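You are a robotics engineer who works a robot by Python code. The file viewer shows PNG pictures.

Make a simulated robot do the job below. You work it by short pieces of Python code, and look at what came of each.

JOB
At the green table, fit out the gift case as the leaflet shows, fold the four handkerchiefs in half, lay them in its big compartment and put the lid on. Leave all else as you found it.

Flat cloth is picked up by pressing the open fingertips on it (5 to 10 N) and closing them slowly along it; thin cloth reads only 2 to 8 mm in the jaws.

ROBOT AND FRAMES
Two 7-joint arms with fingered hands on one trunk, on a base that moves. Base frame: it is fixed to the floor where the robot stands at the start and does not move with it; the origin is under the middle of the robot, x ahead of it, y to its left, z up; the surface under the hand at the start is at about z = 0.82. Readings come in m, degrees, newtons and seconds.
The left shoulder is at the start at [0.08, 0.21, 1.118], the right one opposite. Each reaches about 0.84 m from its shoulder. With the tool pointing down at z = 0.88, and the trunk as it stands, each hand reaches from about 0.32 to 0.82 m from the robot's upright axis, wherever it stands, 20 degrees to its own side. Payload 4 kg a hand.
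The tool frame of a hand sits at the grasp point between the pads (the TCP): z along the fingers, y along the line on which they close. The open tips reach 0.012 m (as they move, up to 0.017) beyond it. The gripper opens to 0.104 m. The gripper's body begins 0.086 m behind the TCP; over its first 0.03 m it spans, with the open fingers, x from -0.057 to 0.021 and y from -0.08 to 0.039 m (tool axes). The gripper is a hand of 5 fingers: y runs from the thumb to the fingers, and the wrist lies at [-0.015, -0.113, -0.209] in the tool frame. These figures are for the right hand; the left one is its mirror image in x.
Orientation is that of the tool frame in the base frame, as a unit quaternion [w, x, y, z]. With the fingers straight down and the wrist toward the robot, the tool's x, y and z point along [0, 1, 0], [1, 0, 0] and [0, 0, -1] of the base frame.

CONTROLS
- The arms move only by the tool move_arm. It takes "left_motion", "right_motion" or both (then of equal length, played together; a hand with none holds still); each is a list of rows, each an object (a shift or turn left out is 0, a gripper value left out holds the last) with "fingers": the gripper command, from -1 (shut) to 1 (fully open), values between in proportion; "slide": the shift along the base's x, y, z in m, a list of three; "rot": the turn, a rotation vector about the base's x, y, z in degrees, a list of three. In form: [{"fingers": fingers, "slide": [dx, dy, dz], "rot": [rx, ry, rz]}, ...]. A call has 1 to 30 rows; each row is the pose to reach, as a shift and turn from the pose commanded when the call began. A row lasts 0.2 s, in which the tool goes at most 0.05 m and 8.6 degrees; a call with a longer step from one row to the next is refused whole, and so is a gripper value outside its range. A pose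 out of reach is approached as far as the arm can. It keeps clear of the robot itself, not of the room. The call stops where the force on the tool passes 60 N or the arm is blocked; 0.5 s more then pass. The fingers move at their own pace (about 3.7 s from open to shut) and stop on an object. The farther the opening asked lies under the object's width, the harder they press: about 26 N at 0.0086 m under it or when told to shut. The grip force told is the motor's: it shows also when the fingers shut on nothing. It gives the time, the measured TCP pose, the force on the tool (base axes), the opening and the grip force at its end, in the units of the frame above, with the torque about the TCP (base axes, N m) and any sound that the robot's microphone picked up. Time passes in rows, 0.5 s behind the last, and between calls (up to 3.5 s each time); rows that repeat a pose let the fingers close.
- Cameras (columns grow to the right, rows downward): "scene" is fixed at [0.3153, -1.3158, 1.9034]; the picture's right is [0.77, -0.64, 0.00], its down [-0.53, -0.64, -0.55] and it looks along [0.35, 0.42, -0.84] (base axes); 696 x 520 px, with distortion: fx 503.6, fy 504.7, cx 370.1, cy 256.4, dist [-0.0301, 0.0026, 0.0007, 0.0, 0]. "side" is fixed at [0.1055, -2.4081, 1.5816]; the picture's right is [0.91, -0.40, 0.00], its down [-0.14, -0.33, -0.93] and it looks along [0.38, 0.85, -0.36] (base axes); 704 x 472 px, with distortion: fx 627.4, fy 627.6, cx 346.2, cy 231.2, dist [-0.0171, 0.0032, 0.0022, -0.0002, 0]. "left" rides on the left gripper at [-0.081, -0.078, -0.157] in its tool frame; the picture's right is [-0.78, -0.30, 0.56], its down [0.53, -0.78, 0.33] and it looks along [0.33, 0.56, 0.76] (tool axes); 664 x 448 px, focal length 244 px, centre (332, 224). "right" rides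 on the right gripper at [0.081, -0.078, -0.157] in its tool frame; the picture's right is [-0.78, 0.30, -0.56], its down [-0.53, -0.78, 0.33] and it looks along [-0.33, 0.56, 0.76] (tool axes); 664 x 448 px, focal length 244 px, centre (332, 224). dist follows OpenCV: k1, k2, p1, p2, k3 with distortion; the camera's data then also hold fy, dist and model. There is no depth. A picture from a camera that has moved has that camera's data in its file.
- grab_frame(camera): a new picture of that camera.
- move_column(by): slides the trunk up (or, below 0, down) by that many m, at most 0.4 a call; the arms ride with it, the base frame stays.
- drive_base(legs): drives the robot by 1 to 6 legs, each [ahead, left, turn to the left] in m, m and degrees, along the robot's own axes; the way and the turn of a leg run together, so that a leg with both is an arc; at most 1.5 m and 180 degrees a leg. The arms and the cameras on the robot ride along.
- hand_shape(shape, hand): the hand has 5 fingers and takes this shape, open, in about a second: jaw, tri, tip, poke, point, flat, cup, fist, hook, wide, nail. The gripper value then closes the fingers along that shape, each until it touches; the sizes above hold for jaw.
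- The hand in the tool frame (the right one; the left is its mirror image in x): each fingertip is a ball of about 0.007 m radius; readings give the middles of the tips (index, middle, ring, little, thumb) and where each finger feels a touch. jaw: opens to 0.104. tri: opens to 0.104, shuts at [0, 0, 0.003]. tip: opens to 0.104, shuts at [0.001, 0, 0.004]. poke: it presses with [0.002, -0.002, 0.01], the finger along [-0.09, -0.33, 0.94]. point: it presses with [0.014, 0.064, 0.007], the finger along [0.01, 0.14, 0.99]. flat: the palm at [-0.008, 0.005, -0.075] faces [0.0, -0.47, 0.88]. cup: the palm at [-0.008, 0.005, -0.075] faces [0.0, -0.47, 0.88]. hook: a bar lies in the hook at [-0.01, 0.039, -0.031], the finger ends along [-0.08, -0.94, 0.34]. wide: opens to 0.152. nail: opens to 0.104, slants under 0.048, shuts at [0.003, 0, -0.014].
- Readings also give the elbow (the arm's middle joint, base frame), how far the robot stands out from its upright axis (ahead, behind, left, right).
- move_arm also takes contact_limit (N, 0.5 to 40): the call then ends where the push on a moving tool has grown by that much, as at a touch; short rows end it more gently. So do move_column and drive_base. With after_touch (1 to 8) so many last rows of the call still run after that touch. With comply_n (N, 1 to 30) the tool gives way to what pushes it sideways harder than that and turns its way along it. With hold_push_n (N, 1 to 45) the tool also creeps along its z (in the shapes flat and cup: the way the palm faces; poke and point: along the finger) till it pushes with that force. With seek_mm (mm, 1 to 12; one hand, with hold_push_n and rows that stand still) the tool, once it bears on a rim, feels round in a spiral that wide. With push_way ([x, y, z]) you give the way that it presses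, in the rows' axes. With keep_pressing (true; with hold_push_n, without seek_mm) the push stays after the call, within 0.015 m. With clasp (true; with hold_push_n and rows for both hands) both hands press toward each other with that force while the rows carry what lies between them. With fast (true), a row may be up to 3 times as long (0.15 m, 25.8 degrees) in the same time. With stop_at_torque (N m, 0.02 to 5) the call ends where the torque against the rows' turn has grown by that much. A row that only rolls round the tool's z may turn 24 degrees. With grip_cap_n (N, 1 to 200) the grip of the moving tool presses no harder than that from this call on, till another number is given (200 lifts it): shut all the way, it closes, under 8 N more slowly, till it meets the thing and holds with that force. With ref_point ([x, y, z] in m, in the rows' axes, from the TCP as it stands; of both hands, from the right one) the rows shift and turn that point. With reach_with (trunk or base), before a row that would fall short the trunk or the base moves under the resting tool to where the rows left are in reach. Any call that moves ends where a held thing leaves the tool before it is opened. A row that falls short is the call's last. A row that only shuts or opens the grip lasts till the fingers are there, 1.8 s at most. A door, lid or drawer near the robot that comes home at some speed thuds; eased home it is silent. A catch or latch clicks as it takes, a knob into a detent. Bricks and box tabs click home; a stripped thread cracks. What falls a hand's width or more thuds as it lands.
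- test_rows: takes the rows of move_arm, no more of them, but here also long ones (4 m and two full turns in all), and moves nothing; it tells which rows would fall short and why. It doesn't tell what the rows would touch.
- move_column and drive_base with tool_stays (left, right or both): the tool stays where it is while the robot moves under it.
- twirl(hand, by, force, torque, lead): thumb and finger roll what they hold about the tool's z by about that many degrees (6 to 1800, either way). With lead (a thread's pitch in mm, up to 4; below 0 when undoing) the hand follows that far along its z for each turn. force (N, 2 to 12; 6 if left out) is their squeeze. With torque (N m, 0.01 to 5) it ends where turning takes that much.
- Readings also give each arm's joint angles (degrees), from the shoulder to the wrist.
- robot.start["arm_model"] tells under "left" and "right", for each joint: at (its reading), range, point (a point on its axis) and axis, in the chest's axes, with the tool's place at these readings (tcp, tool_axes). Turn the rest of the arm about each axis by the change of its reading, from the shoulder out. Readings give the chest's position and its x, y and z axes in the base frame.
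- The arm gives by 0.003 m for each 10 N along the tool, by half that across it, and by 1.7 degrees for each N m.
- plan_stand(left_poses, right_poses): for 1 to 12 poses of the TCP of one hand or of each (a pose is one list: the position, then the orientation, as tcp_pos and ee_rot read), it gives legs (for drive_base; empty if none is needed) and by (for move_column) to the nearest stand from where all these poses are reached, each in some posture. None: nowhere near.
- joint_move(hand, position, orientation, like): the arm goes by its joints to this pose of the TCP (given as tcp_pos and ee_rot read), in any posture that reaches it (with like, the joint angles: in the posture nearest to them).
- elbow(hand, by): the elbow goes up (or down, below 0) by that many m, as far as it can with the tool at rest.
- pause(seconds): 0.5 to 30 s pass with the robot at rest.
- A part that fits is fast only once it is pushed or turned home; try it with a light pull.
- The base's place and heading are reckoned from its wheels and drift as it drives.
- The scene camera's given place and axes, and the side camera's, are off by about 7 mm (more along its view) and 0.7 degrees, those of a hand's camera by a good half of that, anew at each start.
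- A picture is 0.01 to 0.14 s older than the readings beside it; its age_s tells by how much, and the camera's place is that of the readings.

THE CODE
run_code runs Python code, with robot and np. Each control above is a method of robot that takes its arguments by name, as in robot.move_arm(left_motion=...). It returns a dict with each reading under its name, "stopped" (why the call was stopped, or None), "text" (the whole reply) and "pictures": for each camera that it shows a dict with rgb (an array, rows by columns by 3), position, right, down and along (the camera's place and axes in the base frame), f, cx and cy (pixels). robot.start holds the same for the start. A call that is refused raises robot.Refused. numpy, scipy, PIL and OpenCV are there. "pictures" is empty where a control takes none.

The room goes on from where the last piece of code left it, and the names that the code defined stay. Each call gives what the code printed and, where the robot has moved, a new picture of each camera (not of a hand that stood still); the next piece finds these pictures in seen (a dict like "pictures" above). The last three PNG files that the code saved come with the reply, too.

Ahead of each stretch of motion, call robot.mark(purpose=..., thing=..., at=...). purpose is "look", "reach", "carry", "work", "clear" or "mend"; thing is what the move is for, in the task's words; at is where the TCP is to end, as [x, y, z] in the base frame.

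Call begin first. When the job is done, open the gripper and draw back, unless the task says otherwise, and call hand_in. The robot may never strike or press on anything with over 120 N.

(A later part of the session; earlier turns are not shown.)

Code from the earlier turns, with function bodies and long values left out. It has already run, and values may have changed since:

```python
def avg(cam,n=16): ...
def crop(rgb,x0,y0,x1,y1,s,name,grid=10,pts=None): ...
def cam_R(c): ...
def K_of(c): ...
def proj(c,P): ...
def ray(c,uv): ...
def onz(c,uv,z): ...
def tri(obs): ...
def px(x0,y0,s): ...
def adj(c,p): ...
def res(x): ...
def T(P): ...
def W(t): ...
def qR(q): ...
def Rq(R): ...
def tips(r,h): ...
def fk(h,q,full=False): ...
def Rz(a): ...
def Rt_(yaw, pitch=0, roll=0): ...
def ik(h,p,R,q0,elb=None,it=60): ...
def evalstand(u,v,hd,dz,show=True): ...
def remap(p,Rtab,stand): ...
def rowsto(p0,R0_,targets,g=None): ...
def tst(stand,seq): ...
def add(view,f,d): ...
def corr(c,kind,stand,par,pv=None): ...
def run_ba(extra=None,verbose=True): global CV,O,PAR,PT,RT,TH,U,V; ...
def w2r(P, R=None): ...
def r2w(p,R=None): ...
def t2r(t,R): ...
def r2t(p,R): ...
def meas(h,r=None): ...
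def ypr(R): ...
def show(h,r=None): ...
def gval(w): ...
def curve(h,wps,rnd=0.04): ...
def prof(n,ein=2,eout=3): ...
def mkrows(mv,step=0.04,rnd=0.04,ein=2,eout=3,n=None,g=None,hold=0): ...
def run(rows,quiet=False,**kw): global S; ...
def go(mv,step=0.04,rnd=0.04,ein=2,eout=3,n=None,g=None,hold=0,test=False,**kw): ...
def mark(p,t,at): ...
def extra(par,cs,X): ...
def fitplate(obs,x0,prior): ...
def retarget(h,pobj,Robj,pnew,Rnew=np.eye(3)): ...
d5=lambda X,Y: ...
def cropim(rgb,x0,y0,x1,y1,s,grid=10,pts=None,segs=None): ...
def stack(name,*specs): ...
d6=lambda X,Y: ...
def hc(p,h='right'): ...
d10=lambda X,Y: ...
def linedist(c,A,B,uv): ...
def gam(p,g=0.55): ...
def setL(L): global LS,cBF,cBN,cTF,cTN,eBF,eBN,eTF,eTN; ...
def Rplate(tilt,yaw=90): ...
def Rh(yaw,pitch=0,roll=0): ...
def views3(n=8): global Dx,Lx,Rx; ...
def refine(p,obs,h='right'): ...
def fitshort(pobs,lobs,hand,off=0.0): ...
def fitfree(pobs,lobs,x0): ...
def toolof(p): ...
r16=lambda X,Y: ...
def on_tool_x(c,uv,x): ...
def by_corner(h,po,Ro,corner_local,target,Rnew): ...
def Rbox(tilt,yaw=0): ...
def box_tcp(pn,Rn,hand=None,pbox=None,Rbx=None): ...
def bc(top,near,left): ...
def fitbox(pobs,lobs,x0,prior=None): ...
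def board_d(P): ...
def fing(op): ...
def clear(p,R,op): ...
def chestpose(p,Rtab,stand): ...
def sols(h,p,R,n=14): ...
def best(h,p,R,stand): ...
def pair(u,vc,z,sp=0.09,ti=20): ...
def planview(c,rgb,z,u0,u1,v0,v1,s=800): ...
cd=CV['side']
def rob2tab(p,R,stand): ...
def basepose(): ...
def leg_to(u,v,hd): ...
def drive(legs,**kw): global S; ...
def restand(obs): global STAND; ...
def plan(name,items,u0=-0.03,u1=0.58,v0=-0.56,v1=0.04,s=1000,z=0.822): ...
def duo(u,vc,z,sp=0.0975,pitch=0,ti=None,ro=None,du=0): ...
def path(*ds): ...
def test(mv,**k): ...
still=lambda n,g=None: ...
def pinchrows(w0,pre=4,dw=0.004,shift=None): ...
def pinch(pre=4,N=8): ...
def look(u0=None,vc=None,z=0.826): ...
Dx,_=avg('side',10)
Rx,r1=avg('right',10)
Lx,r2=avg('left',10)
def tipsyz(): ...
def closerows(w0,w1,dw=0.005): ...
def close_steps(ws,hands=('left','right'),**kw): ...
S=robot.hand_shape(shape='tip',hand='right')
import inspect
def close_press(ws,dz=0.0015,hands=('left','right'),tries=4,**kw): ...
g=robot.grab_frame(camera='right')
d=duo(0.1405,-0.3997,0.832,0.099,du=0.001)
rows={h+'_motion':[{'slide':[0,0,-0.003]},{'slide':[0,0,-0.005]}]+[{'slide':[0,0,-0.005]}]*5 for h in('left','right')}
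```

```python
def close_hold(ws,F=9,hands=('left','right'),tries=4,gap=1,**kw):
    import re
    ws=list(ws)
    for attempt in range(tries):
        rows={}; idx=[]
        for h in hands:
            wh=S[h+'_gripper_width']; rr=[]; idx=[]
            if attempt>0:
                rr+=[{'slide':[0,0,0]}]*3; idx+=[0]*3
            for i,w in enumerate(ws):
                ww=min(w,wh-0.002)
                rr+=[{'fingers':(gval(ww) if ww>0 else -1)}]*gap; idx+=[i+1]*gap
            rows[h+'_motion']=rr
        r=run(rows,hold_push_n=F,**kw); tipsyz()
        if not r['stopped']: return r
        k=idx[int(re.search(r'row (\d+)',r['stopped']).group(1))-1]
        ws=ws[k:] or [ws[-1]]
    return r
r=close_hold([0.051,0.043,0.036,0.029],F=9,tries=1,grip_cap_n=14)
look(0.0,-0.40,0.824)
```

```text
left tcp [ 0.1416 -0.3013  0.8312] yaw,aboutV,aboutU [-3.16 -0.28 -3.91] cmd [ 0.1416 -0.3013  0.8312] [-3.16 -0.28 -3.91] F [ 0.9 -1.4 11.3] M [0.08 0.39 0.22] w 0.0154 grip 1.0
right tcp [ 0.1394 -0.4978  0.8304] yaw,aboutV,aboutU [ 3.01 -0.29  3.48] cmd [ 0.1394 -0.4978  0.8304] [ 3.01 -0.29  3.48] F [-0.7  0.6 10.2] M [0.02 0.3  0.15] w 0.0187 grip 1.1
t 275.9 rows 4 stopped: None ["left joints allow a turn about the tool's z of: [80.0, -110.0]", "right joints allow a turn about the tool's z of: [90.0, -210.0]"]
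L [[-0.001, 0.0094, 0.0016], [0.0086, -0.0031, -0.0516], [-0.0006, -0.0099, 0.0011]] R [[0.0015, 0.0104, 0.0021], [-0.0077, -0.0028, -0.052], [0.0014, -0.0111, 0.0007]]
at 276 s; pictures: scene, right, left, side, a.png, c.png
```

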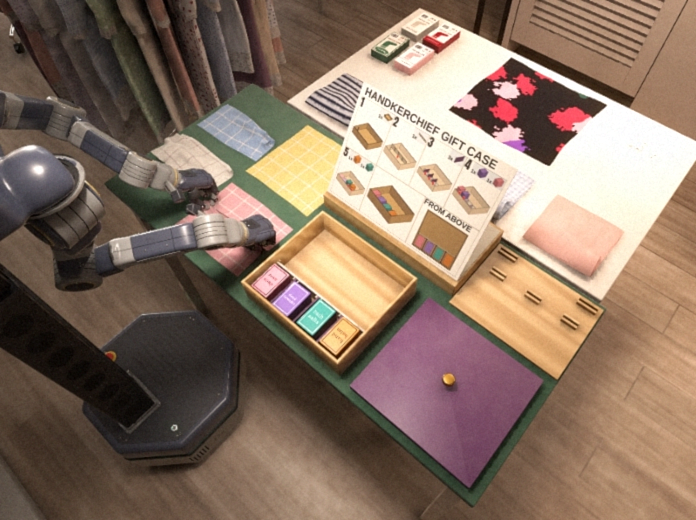

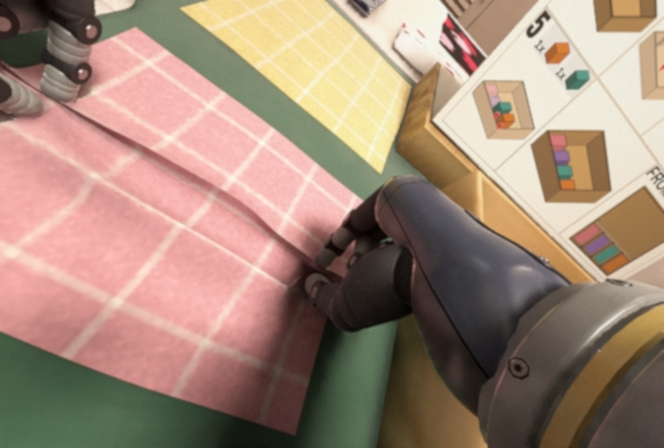

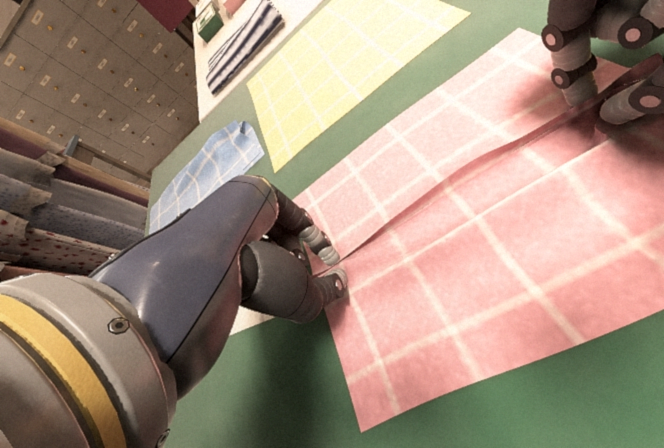

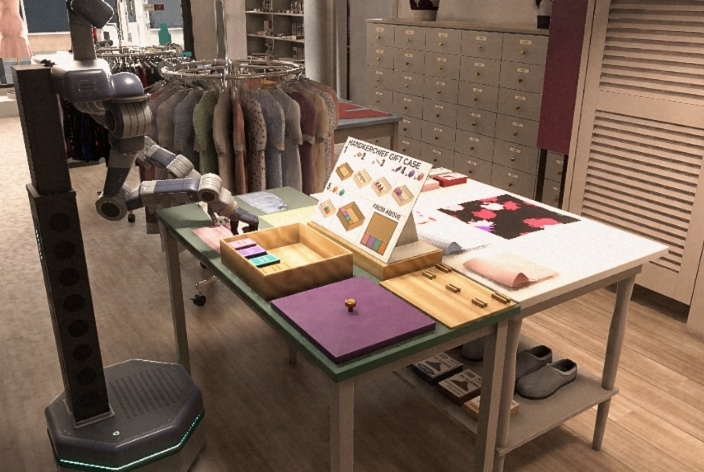

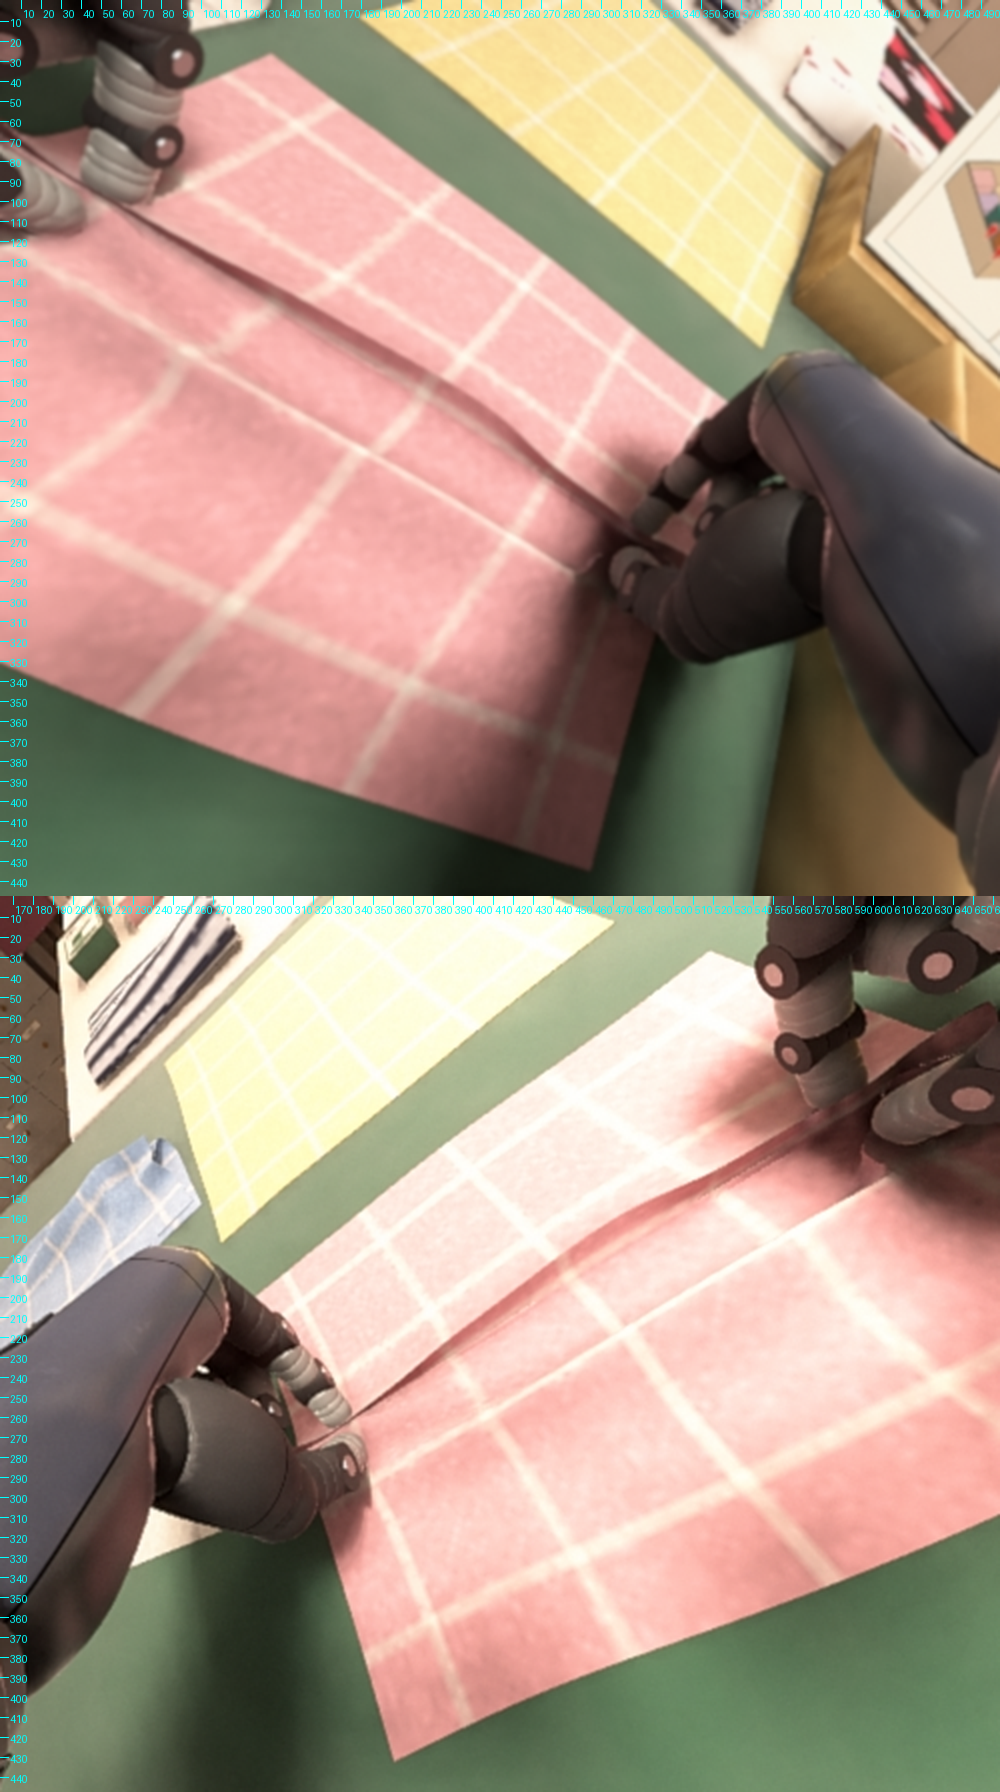

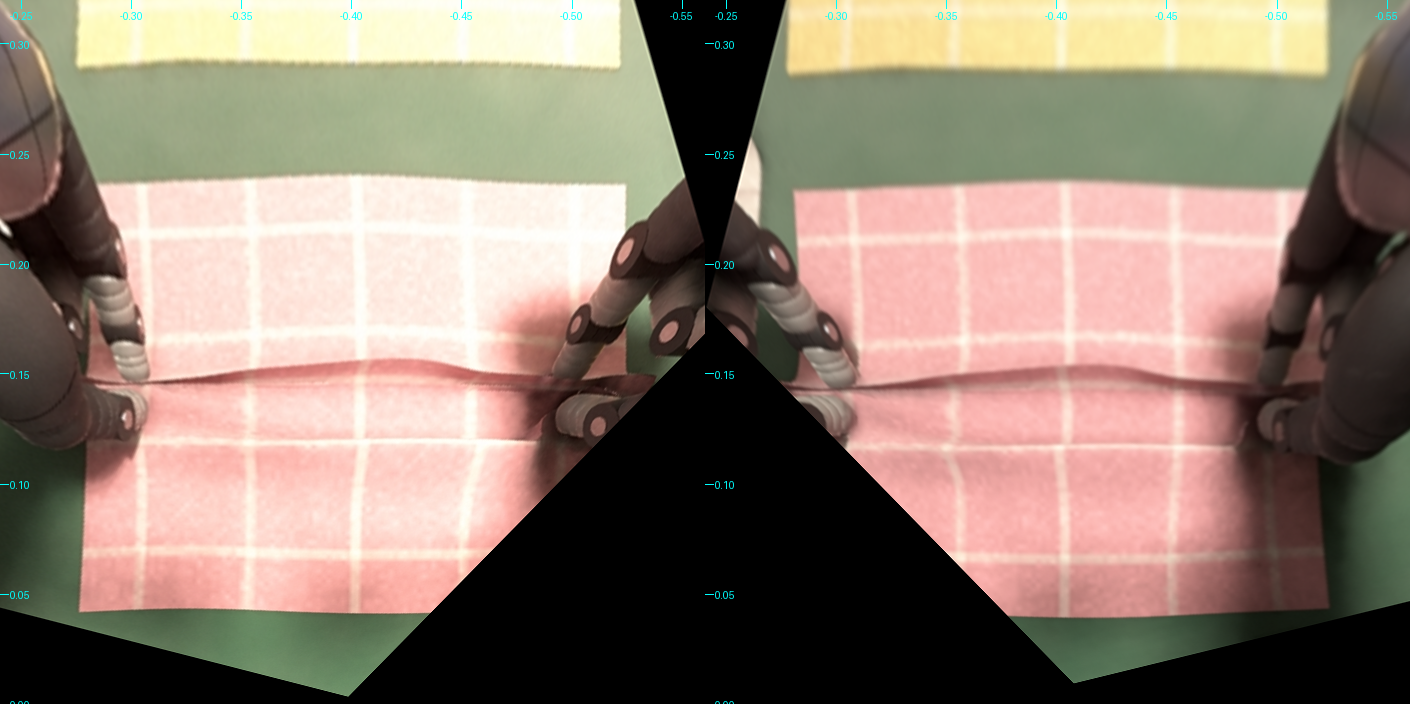

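```python
r=close_hold([0.008,0,0],F=8,tries=2,grip_cap_n=14)
look(0.0,-0.40,0.824)
```

```text
left tcp [ 0.1422 -0.3021  0.832 ] yaw,aboutV,aboutU [-3.08 -0.13 -3.74] cmd [ 0.1422 -0.3021  0.832 ] [-3.08 -0.13 -3.74] F [ 0.7 -0.8  7.4] M [-0.23  0.25  0.05] w 0.0083 grip 13.9
right tcp [ 0.1396 -0.4981  0.8312] yaw,aboutV,aboutU [ 3.01 -0.21  3.56] cmd [ 0.1396 -0.4981  0.8312] [ 3.01 -0.21  3.56] F [-0.2  0.4  5.8] M [0.15 0.19 0.12] w 0.0106 grip 13.9
t 277.5 rows 3 stopped: None ["left joints allow a turn about the tool's z of: [80.0, -100.0]", "right joints allow a turn about the tool's z of: [90.0, -210.0]"]
L [[-0.0019, 0.0073, 0.0034], [0.0079, -0.0031, -0.0577], [-0.0013, -0.0078, 0.0015]] R [[0.0008, 0.0071, 0.0025], [-0.0089, -0.0025, -0.059], [0.0006, -0.0089, 0.0003]]
at 278 s; pictures: scene, right, left, side, a.png, c.png
```

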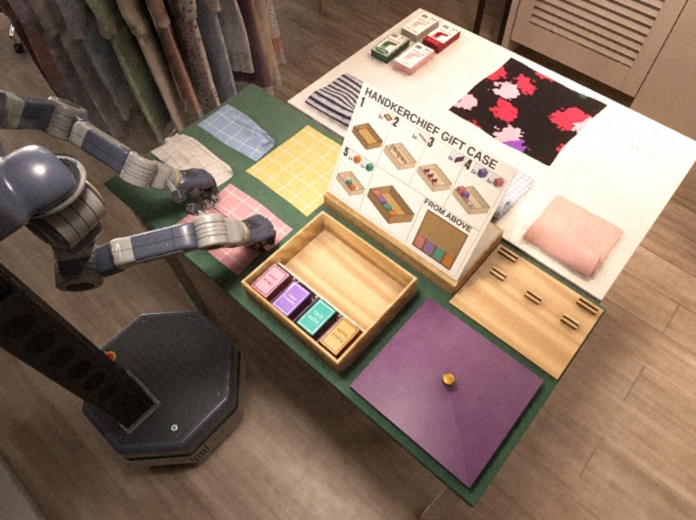

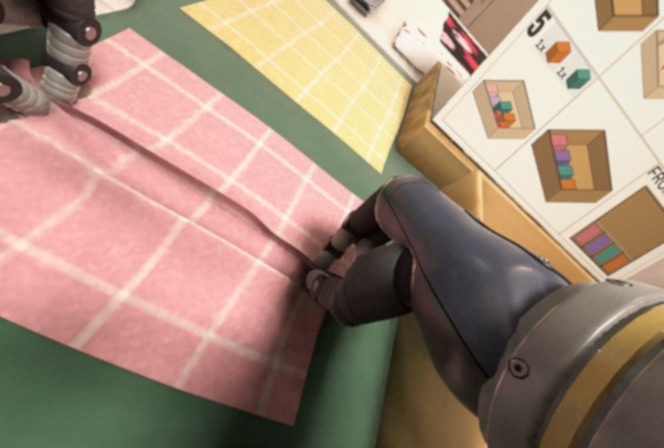

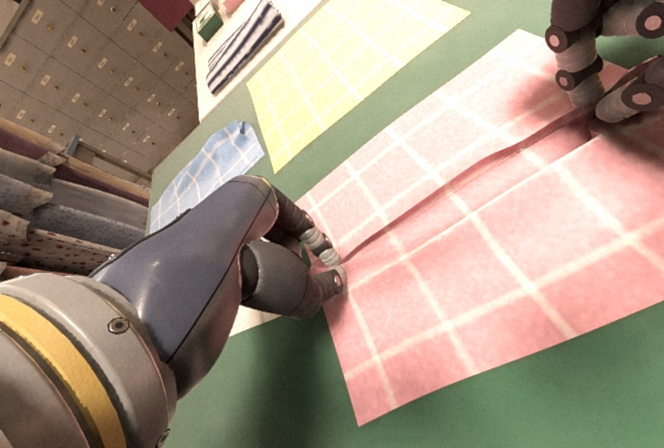

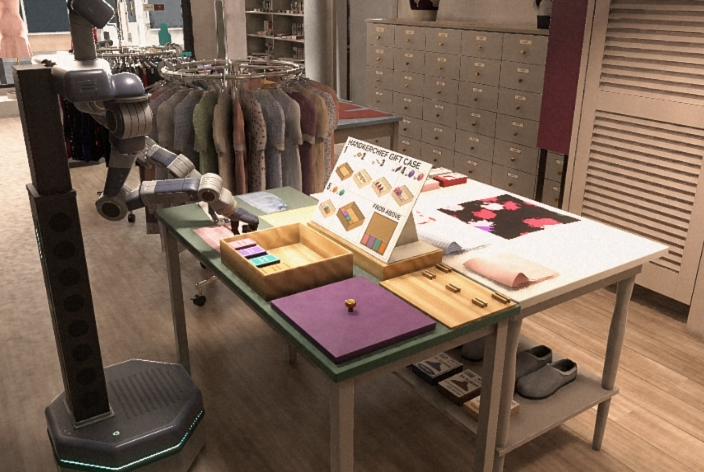

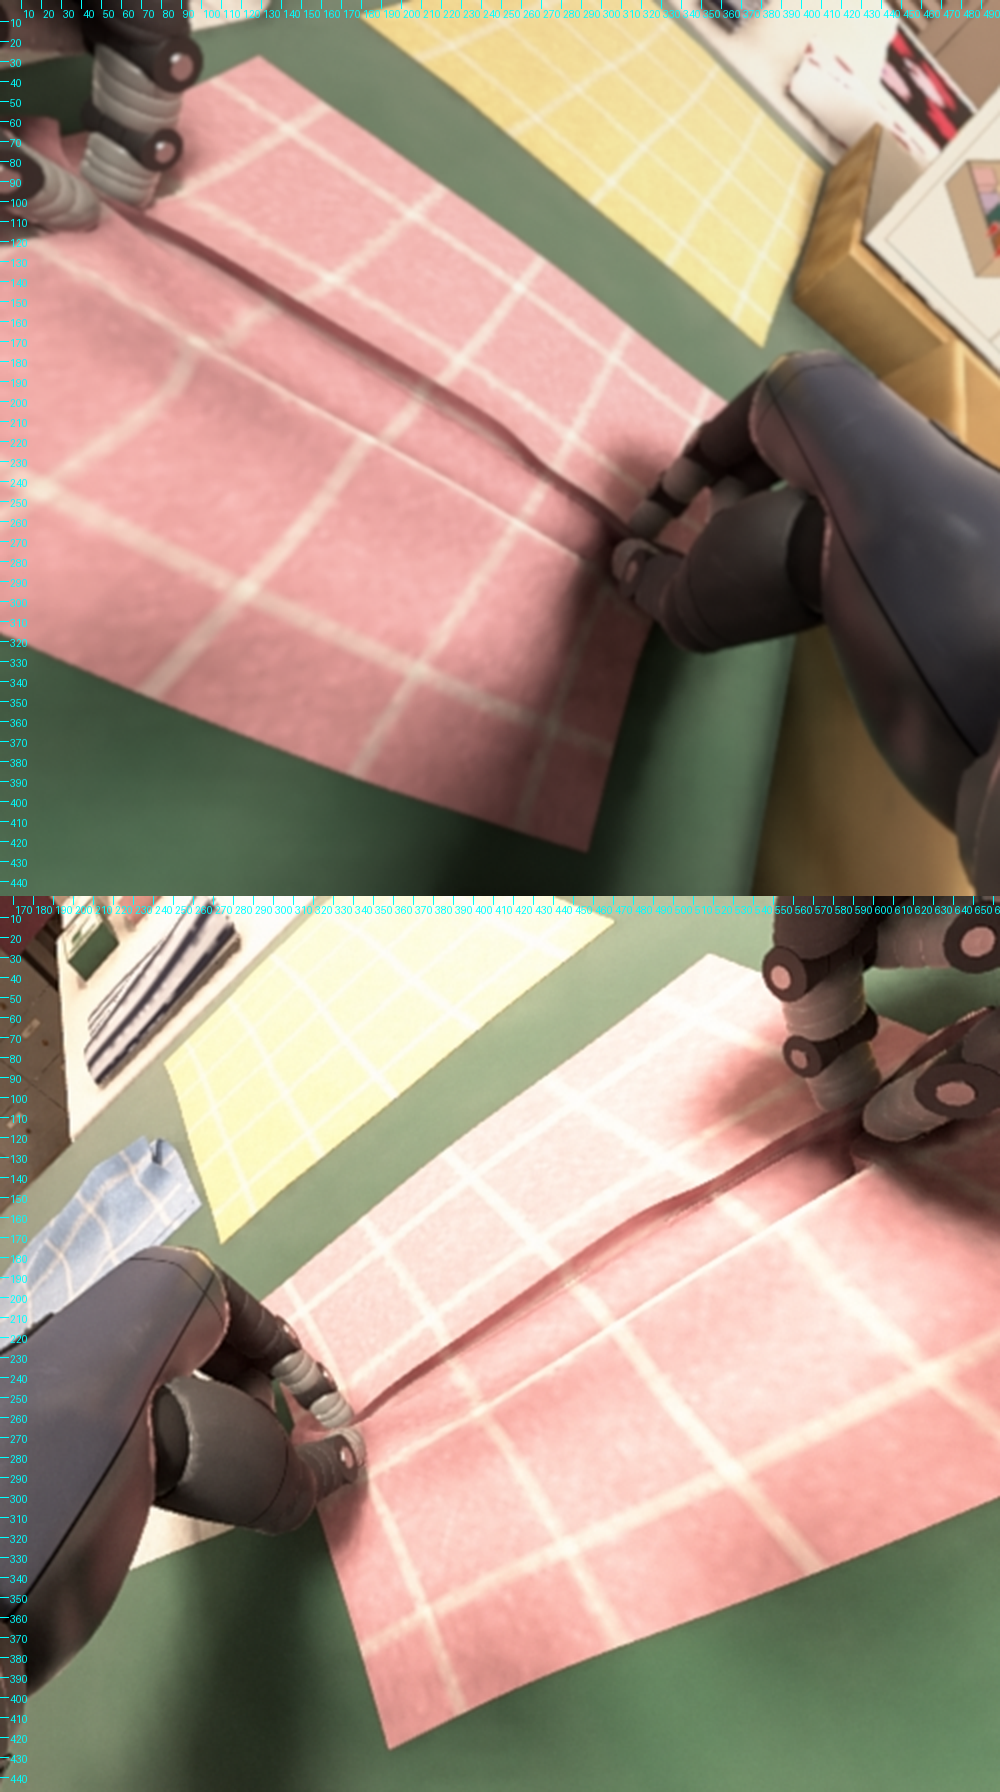

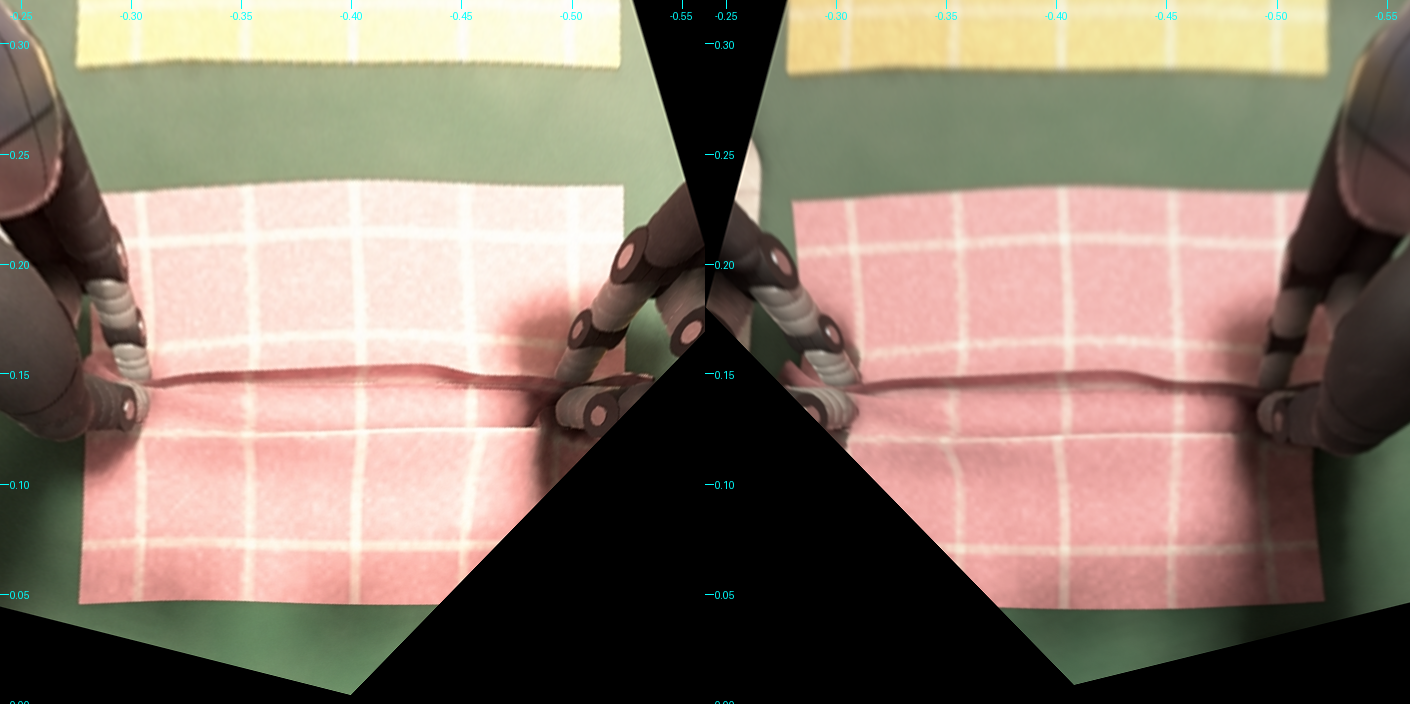

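```python
mark('work','pink handkerchief',(0.108,-0.40,0.958))
mv=path(duo(0.139,-0.40,0.87,0.099,du=0.001),duo(0.108,-0.40,0.958,0.099))
if test(mv,step=0.02,ein=3): go(mv,step=0.02,ein=3)
look()
```

```text
['every row is in reach']
left tcp [ 0.1076 -0.2996  0.9544] yaw,aboutV,aboutU [-3.09  0.1  -3.48] cmd [ 0.108 -0.301  0.958] [-3.   0.  -3.5] F [ 1.7 -1.4  1.2] M [0.07 0.46 0.18] w 0.0081 grip 14.2
right tcp [ 0.1083 -0.4987  0.9559] yaw,aboutV,aboutU [ 3.02 -0.05  3.58] cmd [ 0.108 -0.499  0.958] [3.  0.  3.5] F [ 0.  -1.7 -0.3] M [ 0.45 -0.16  0.27] w 0.0058 grip 13.8
t 280.6 rows 10 stopped: None ["left joints allow a turn about the tool's z of: [250.0, -70.0]", "right joints allow a turn about the tool's z of: [100.0, -230.0]"]
at 282 s; pictures: scene, right, left, side, a.png
```

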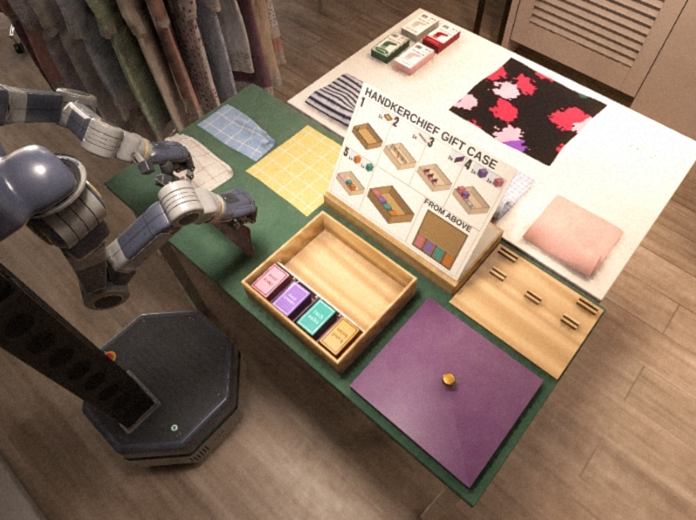

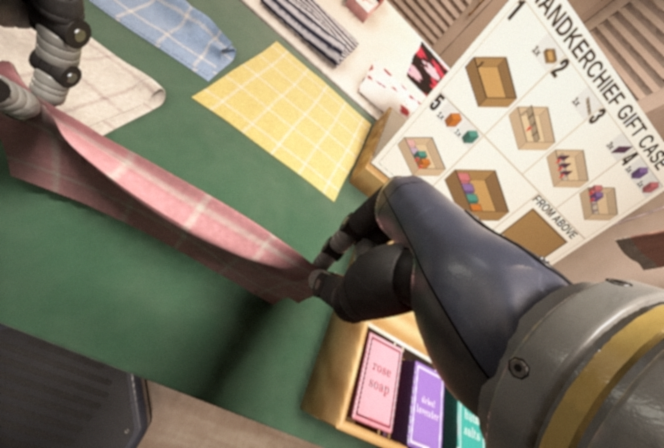

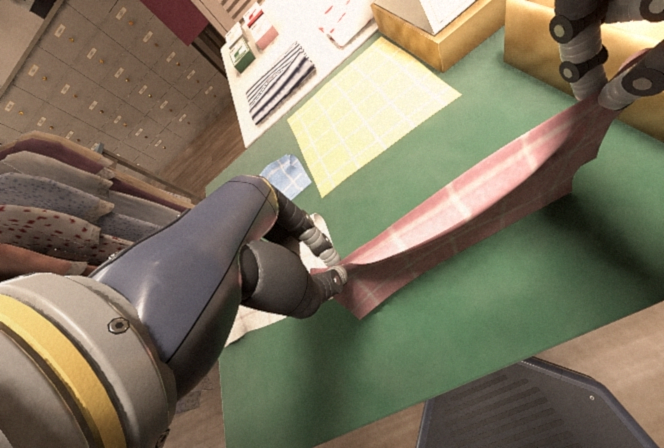

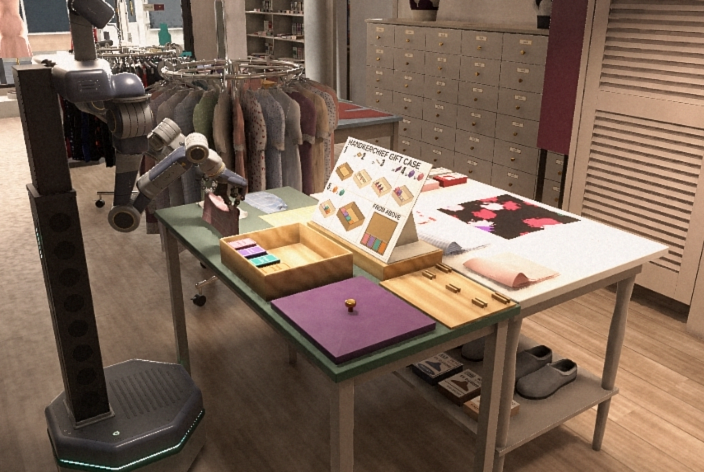

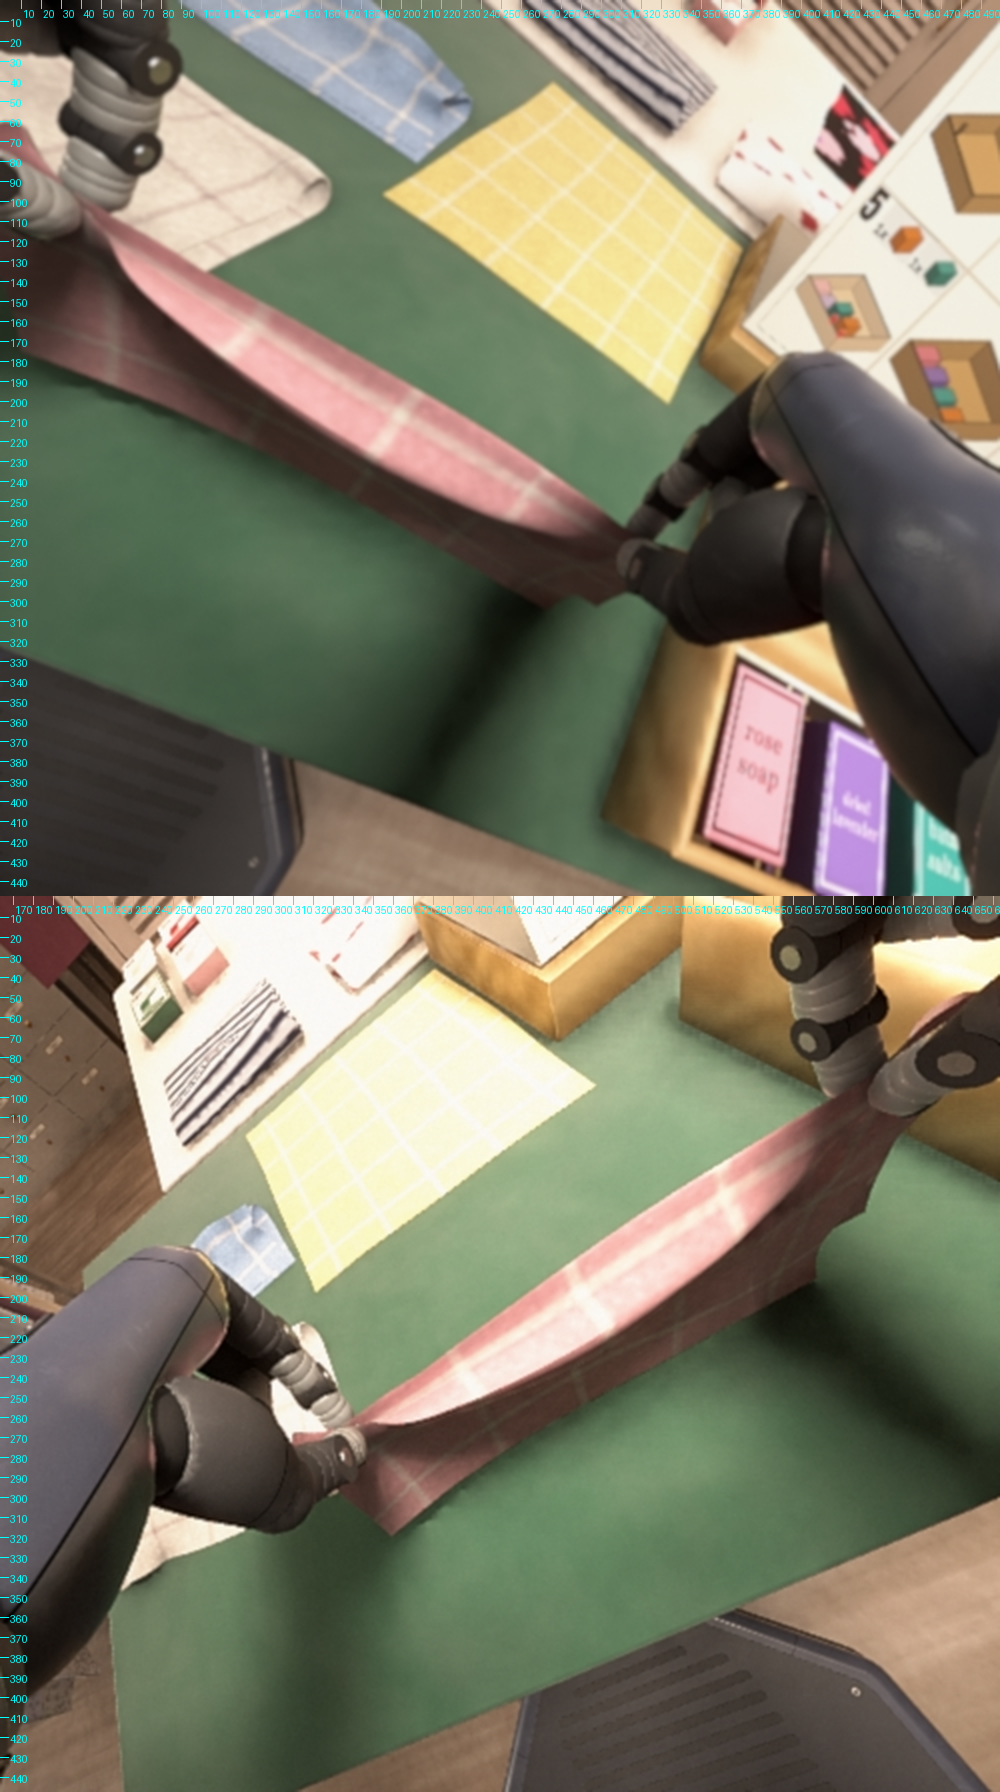

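```python
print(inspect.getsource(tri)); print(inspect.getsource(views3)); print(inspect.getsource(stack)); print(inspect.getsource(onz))
Sx=avg('scene',6)
stack('b.png',(Dx,180,160,280,260,8),(Sx,170,170,290,270,7))
```

```text
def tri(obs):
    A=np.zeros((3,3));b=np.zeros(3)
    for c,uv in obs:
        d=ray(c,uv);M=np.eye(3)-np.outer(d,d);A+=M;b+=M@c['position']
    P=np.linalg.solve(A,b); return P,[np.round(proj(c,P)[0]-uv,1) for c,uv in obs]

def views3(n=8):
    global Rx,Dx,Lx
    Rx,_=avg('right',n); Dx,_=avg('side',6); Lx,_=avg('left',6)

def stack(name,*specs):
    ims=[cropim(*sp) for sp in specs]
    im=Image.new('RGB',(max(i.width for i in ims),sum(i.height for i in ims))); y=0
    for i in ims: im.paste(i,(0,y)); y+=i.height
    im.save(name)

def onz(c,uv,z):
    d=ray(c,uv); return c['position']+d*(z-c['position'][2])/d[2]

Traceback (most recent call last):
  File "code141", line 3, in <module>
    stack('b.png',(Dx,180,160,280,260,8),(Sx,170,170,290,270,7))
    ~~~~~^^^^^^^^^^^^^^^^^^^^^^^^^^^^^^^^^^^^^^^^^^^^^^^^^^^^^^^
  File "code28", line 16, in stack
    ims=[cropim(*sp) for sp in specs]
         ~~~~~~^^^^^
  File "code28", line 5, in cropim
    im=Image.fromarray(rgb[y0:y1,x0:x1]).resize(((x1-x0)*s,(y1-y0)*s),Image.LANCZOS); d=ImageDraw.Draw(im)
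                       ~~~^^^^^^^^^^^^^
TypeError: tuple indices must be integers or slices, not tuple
at 282 s; pictures: none, as the robot has not moved
```

```python
Sx,_=avg('scene',6)
stack('b.png',(Dx,180,160,280,260,8),(Sx,170,170,290,270,7))
P,e=tri([(hc(Lx,'left'),(569.5,193)),(hc(Rx),(272,302))]); print(T(P),e)
P,e=tri([(hc(Lx,'left'),(595,159)),(hc(Rx),(298,301))]); print(T(P),e)
```

```text
[ 0.1036 -0.5072  0.822 ] [array([-0.3, -0.2]), array([-0.2,  0.3])]
[ 0.1095 -0.5254  0.8546] [array([-0.4, -0.3]), array([-0.2,  0.4])]
at 282 s; pictures: b.png
```

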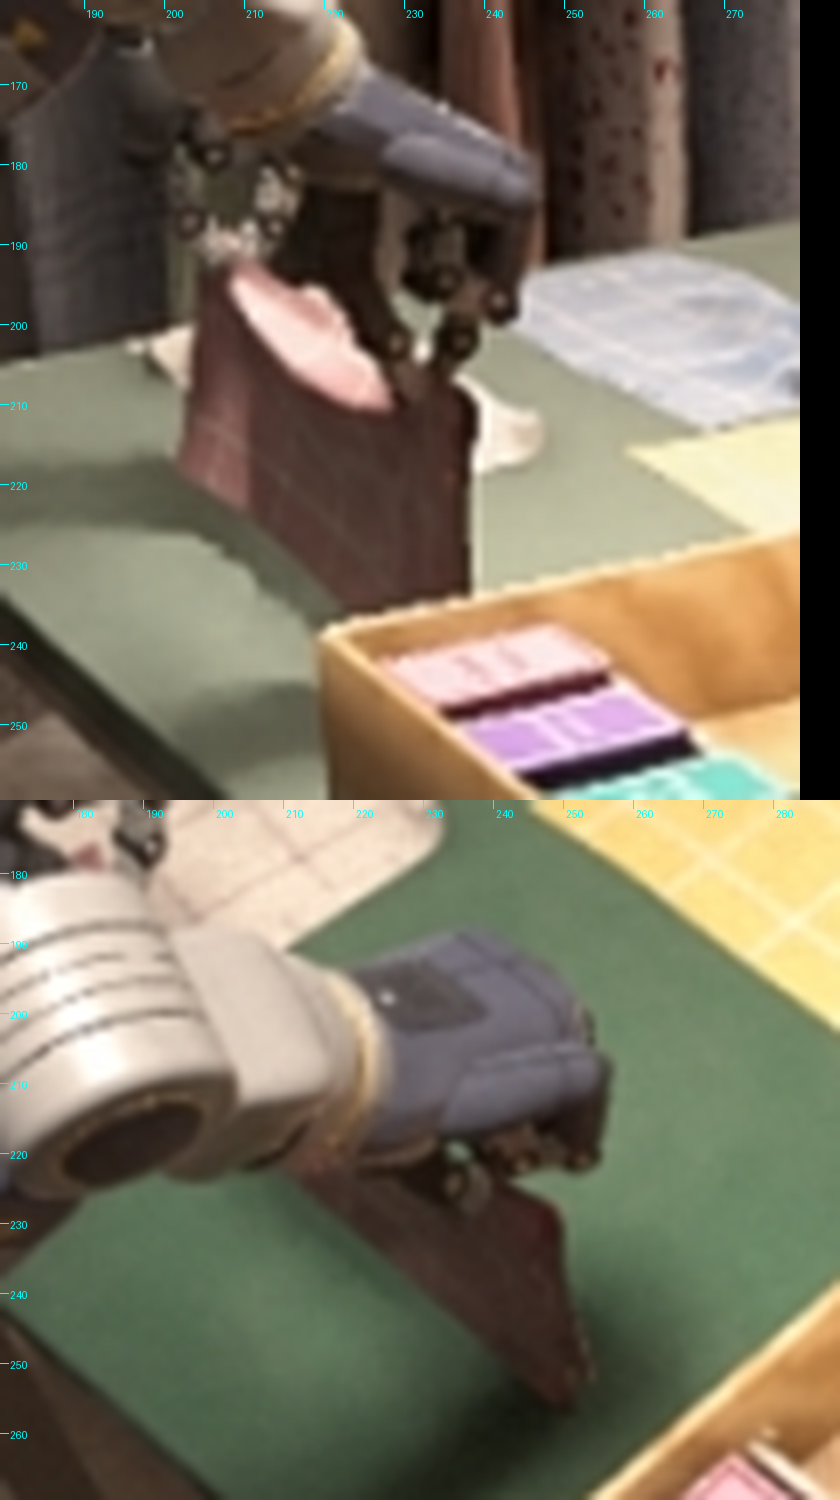

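```python
P,e=tri([(hc(Lx,'left'),(359.5,319.5)),(cd,(201.8,219))]); print(T(P),e)
stack('b.png',(Lx,280,230,420,330,7),(Rx,0,40,140,200,5))
```

```text
[ 0.0883 -0.2627  0.8477] [array([ 0., -0.]), array([-0.1,  0. ])]
at 282 s; pictures: b.png
```

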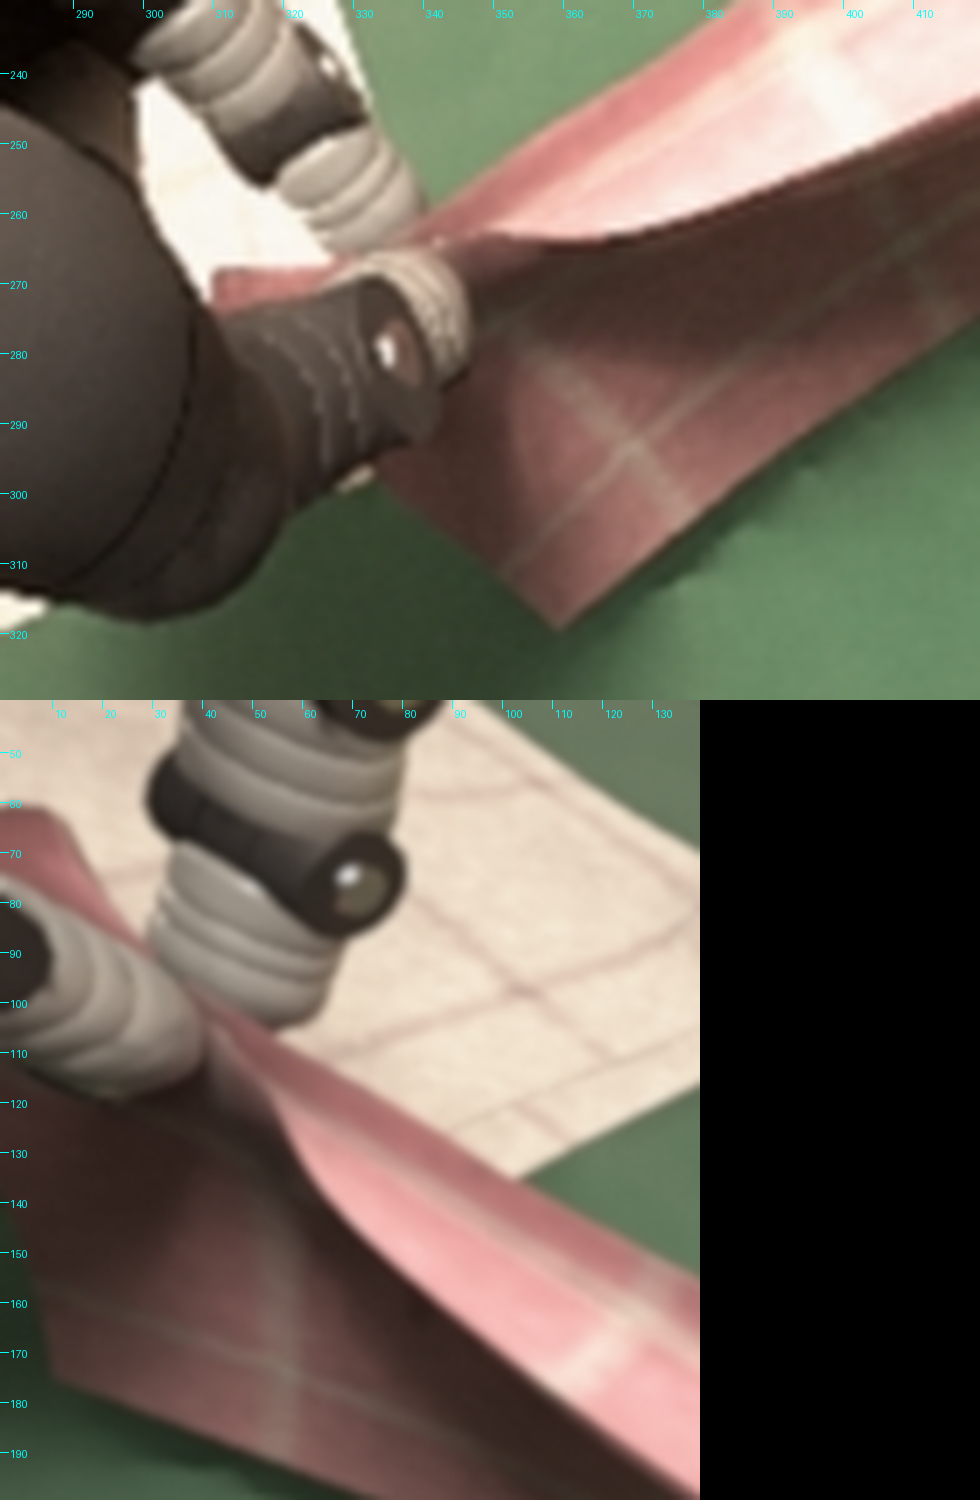

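```python
P,e=tri([(hc(Lx,'left'),(359.5,319.5)),(cd,(201.8,219)),(hc(Rx),(10,175.5))]); print(T(P),e)
P,e=tri([(hc(Lx,'left'),(370,293.5)),(hc(Rx),(56,174))]); print(T(P),e)
```

```text
[ 0.0874 -0.263   0.8479] [array([0.5, 0.7]), array([-0.3,  0. ]), array([ 2. , -1.3])]
[ 0.0984 -0.2946  0.8733] [array([0.7, 1.1]), array([ 1.1, -1.3])]
at 282 s; pictures: none, as the robot has not moved
```

```python
mark('work','pink handkerchief',(0.247,-0.40,0.841))
mv=path(duo(0.128,-0.40,0.945,0.099),duo(0.160,-0.40,0.922,0.099),duo(0.215,-0.40,0.872,0.099),duo(0.245,-0.40,0.841,0.099))
if test(mv,step=0.02,ein=2): go(mv,step=0.02,ein=2,hold=1)
look(0.05,-0.40,0.826)
```

```text
['every row is in reach']
left tcp [ 0.2441 -0.2993  0.8376] yaw,aboutV,aboutU [-3.09  0.1  -3.48] cmd [ 0.245 -0.301  0.841] [-3.   0.  -3.5] F [0.6 0.  2.7] M [-0.13  0.38  0.2 ] w 0.0081 grip 13.6
right tcp [ 0.2449 -0.4988  0.8389] yaw,aboutV,aboutU [3.02 0.11 3.6 ] cmd [ 0.245 -0.499  0.841] [3.  0.  3.5] F [-1.1 -1.1  3.3] M [0.07 0.14 0.29] w 0.0056 grip 14.3
t 285.2 rows 13 stopped: None ["left joints allow a turn about the tool's z of: [50.0, -110.0]", "right joints allow a turn about the tool's z of: [100.0, -180.0]"]
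at 285 s; pictures: scene, right, left, side, a.png, c.png
```

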